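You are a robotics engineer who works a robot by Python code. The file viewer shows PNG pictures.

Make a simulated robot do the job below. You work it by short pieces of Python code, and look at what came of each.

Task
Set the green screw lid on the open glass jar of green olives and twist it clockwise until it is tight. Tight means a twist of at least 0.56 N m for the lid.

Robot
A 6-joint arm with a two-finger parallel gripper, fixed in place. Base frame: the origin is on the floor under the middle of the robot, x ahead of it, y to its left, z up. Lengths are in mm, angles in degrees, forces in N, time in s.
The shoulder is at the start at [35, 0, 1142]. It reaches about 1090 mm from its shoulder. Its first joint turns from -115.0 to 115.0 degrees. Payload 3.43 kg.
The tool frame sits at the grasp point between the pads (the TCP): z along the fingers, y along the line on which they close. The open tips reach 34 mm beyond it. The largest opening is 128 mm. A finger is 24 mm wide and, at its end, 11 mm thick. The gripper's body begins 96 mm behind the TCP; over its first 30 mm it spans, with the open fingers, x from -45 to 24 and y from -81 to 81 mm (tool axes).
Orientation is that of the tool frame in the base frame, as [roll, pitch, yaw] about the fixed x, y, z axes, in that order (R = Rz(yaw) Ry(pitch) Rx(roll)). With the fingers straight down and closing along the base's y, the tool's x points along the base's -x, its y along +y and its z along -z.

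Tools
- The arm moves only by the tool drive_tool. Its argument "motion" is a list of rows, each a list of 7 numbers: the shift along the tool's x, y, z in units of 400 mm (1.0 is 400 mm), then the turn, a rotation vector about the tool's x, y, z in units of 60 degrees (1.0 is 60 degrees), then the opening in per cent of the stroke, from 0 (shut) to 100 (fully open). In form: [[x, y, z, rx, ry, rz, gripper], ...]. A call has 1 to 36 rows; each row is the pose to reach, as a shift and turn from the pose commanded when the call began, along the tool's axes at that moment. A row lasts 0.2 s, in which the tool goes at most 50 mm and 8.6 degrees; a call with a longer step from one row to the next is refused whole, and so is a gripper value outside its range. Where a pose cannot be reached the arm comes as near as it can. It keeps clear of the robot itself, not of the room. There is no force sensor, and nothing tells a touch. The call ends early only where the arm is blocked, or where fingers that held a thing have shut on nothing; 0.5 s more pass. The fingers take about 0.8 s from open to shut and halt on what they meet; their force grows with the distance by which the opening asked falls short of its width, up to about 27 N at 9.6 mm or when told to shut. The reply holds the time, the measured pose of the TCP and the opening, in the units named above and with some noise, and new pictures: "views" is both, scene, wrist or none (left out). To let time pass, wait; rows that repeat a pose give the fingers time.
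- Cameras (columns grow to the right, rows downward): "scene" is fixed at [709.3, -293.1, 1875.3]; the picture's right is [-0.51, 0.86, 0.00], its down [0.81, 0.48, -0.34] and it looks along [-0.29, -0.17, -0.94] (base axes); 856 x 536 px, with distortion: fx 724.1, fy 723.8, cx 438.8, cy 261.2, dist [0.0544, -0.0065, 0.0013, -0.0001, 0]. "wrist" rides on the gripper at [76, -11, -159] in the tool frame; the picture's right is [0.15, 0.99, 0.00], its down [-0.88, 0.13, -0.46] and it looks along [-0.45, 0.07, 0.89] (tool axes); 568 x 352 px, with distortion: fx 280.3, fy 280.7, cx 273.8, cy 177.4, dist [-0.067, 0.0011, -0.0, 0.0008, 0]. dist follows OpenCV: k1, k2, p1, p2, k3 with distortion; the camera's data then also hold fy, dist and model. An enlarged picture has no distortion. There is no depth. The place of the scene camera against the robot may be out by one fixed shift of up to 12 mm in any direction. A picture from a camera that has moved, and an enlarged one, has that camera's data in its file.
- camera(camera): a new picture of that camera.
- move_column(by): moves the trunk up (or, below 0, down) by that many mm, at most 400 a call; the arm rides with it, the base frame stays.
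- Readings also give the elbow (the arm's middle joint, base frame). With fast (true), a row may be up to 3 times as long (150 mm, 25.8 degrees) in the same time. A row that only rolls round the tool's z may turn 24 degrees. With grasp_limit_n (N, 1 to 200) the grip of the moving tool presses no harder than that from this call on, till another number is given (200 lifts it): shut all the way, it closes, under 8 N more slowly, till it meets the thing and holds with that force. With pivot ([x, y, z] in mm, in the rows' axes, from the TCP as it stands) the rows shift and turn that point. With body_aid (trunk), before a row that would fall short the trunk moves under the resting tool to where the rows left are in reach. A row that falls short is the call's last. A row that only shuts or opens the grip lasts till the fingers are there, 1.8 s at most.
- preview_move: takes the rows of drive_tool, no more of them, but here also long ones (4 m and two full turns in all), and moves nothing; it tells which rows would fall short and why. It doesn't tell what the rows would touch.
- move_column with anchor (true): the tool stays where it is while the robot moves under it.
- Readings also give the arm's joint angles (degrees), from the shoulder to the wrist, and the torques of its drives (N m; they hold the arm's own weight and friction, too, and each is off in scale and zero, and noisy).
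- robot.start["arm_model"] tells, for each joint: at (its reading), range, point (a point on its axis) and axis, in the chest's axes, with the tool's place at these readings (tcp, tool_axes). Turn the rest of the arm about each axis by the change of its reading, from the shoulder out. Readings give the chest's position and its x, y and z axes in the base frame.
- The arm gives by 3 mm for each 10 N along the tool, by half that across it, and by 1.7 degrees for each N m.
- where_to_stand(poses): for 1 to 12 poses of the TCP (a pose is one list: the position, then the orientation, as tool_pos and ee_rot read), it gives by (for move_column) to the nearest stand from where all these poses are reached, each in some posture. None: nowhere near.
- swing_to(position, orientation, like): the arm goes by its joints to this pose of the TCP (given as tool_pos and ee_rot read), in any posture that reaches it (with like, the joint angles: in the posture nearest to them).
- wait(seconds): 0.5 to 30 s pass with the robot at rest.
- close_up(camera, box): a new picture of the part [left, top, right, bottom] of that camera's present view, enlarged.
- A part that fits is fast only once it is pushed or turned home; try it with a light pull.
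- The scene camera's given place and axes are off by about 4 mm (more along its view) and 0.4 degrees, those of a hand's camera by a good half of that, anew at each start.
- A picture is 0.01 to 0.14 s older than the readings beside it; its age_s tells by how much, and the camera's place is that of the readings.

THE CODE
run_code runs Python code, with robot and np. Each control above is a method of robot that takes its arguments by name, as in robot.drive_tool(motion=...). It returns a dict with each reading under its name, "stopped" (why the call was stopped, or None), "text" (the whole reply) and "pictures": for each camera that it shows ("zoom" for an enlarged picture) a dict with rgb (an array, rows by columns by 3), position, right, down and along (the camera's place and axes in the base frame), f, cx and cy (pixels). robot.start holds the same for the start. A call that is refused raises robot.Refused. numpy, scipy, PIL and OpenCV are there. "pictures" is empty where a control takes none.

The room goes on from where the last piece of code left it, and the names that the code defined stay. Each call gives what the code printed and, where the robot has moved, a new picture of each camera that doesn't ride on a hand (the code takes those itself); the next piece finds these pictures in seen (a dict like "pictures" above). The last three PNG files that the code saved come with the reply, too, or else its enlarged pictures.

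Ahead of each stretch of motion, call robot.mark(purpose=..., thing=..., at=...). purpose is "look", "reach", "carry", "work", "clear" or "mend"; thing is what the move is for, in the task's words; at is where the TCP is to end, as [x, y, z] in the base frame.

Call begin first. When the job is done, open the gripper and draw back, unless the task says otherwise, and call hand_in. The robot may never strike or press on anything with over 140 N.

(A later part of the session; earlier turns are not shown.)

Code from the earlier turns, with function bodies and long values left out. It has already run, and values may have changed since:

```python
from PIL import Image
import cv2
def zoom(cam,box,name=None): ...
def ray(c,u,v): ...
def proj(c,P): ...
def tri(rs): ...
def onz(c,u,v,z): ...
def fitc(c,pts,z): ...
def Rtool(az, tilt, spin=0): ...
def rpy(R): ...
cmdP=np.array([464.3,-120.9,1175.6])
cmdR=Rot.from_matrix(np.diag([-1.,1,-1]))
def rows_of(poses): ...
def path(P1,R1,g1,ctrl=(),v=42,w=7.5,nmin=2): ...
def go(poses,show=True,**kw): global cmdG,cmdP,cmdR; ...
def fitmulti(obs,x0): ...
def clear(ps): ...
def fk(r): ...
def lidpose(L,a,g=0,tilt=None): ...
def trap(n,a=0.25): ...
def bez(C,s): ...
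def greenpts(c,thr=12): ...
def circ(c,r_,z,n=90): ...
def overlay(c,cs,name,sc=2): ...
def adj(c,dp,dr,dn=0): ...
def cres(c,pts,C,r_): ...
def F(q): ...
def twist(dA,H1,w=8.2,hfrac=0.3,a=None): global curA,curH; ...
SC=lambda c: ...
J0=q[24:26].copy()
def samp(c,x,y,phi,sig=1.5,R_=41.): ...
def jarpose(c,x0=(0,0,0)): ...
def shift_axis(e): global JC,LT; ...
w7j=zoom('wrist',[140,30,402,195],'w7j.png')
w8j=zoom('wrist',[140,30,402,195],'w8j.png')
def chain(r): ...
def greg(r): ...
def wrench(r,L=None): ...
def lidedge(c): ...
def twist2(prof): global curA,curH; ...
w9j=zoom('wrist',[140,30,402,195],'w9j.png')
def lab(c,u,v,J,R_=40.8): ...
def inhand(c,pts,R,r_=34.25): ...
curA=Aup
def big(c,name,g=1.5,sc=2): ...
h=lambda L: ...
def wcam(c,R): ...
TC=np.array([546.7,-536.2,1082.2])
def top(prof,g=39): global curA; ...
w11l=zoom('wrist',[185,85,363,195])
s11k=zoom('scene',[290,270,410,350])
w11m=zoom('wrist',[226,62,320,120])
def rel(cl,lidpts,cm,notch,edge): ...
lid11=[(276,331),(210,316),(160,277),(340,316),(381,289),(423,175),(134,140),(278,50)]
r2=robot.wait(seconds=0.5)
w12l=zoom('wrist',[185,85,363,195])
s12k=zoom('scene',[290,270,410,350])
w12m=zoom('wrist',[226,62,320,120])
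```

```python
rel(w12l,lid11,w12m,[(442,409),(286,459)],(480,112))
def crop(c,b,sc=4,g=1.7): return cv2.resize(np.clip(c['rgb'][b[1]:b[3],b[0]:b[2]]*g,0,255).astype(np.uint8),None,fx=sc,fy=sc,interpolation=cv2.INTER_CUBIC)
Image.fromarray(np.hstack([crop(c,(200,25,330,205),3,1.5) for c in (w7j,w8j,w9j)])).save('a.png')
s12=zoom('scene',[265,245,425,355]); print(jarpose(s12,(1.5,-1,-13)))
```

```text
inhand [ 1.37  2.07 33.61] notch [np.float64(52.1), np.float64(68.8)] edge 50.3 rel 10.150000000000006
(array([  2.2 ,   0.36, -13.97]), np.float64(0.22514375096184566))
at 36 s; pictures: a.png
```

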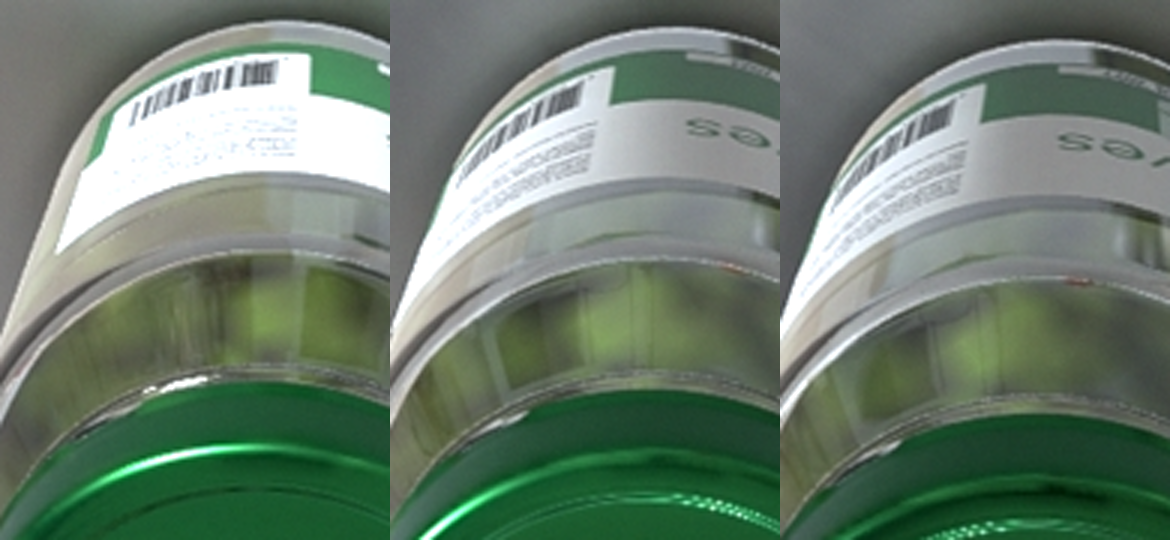

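```python
TC[:2]+=np.array([0.6,0.3])
r=top([(0,33.5),(0.3,36),(1.3,37.3),(3.5,37.5),(6,37.5),(8,37.5),(9,37.5)])
w13l=zoom('wrist',[185,85,363,195]); big(w13l,'a.png',1.5,1)
s13=zoom('scene',[265,245,425,355],'b.png'); print(jarpose(s13,(2,0,-20)))
w13m=zoom('wrist',[226,62,320,120]); big(w13m,'c.png')
```

```text
time: 37.7
tool_pos: [546.8, -535.1, 1080.3]
ee_rot: [179.6, -0.3, 24.4]
finger_gap: 49.6
joint angles: [46.3, 45.3, 0.0, 61.1, 0.1, 73.3, 109.2]
joint torques: [-1.14, 22.33, -0.04, 10.42, 1.02, -0.91, 0.73]
elbow: [260.1, -236.0, 1408.2]
joints allow a turn about the tool's z of: [60.0, -280.0]
trunk travel left (down, up): [-657.0, 133.0]
chest position: [33.5, 1.4, 1141.3]
chest axes: [[1.0, 0.0, 0.0018], [0.0, 1.0, -0.0016], [-0.0018, 0.0016, 1.0]]
rows 7 err [ 0.3  0.  35.6] [-0.25 -0.44  1.4 ]
stopped None fk [ 0.77 -0.61 32.63] [-0.15 -0.26  1.46]
[-0.96 65.35 19.95  1.02 -1.01  0.75] [ 11.56  -8.63 -64.09   2.02   1.69  -0.75]
(array([  3.32,   0.75, -20.16]), np.float64(0.3061022012747479))
at 38 s; pictures: scene, a.png, b.png, c.png
```

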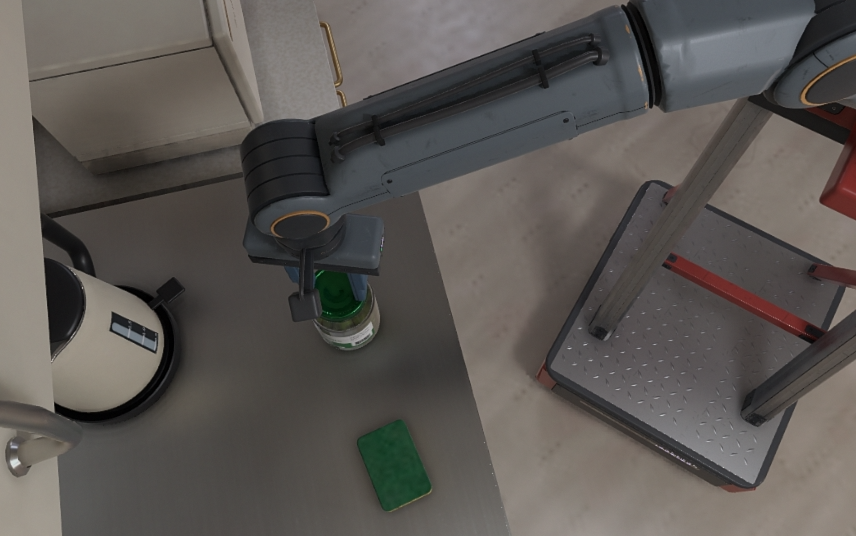

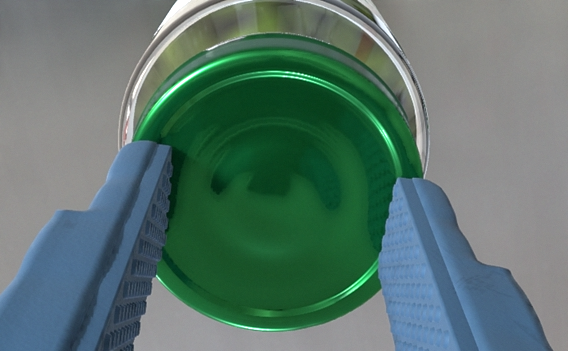

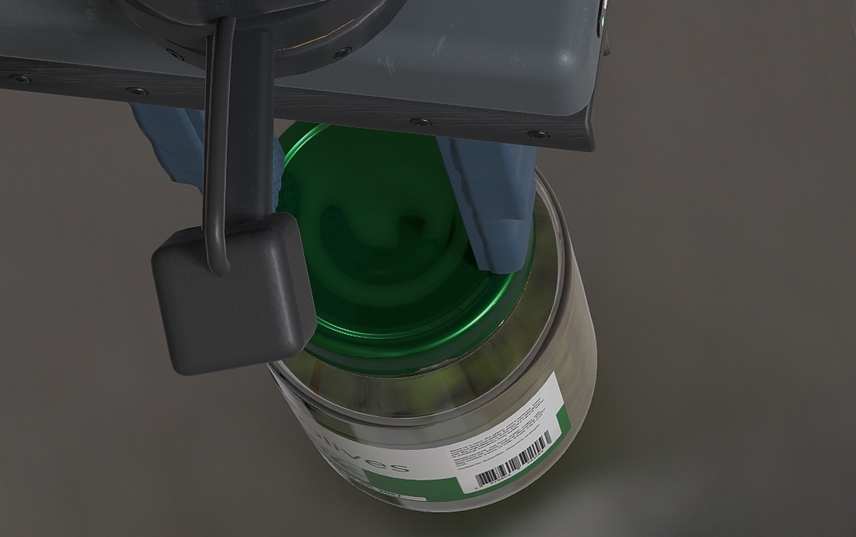

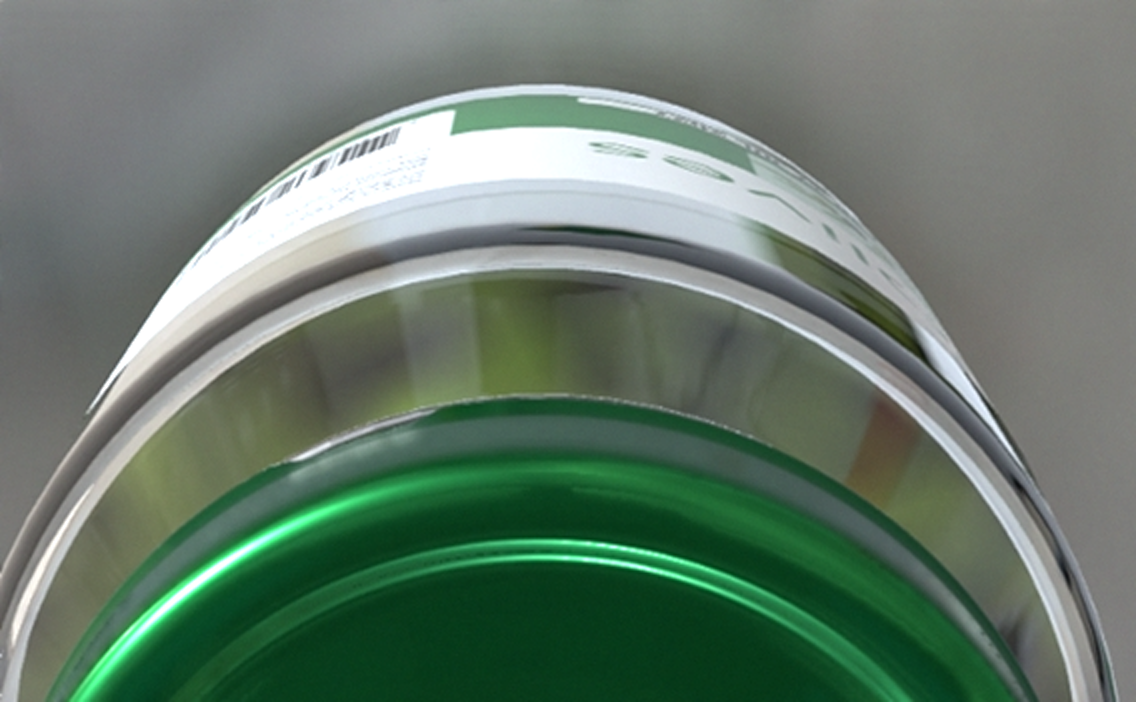

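```python
rel(w13l,lid11,w13m,[(440,410),(280,462)],(453,122))
END=np.array([470,-455,1165.])
ps=[(TC-[0,0,p],cmdR,39) for p in (32,22,10,-4)]
C=[TC+[0,0,4],TC+[0,0,60],END+[35,-37,-5],END]
for s_ in (0.12,0.28,0.46,0.64,0.8,0.93,1): ps.append((bez(C,s_),cmdR,39+61*min(1,s_*1.25)))
robot.mark(purpose='clear',thing='green screw lid',at=[float(x) for x in END])
r=go(ps,views='wrist'); Image.fromarray(r['pictures']['wrist']['rgb']).save('a.png')
s14=zoom('scene',[265,245,425,355]); big(s14,'b.png',1.6,1); jp=jarpose(s14,(3,0,-21)); print(jp)
Jn=J0+jp[0][:2]
overlay(SC(s14),[circ(Jn,34.25,1045.8)],'c.png',1)
```

```text
inhand [ 2.26  1.92 34.13] notch [np.float64(43.2), np.float64(60.5)] edge 44.5 rel 7.350000000000001
time: 40.2
tool_pos: [470.8, -457.1, 1164.1]
ee_rot: [179.8, -0.1, 22.9]
finger_gap: 127.8
joint angles: [46.4, 25.3, 0.0, 82.5, 0.0, 72.0, 110.6]
joint torques: [0.05, -34.5, 0.6, -9.28, -0.05, 0.11, -0.13]
elbow: [184.7, -156.5, 1505.8]
joints allow a turn about the tool's z of: [60.0, -280.0]
trunk travel left (down, up): [-657.0, 133.0]
chest position: [34.9, 0.6, 1142.2]
chest axes: [[1.0, 0.0, -0.0001], [0.0, 1.0, 0.0002], [0.0001, -0.0002, 1.0]]
rows 11 err [ 0.8 -2.1 -0.9] [-0.15 -0.17 -0.1 ]
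(array([  3.47,   0.98, -21.06]), np.float64(0.31463707318782513))
at 40 s; pictures: scene, a.png, b.png, c.png
```

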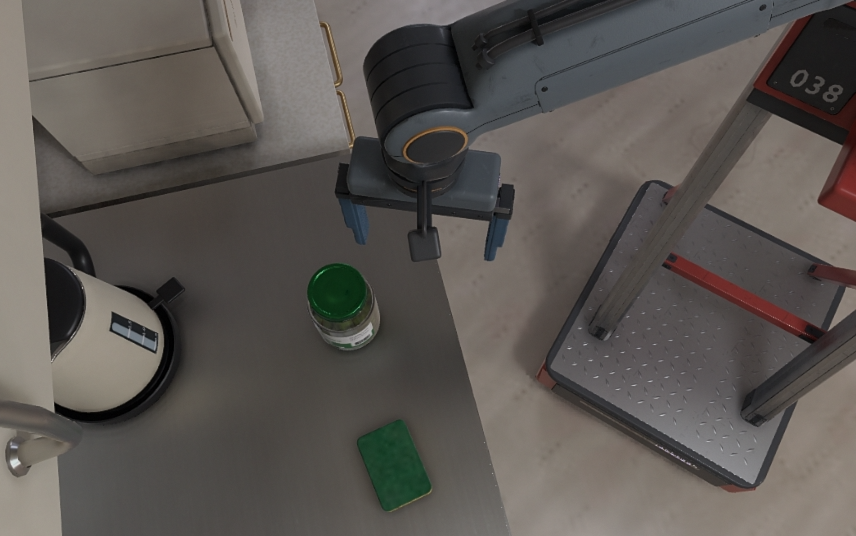

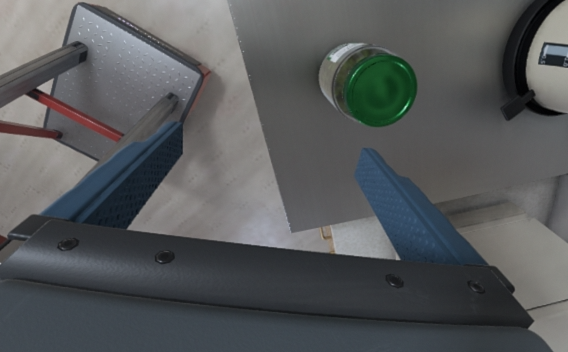

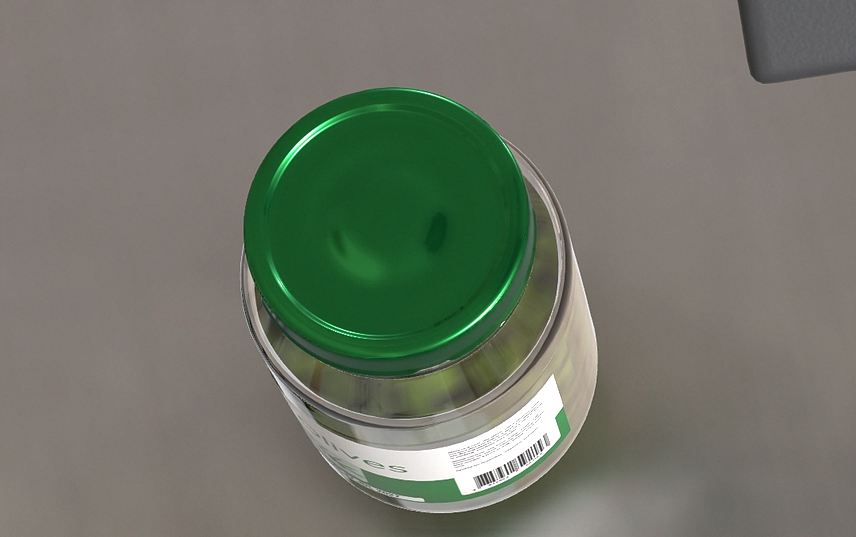

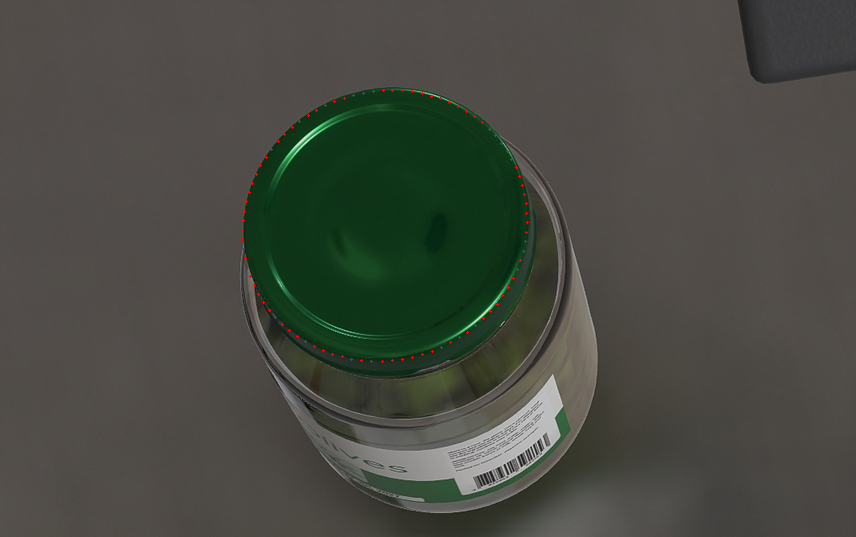

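Request:
hand_in()

```text
Handed in.
```

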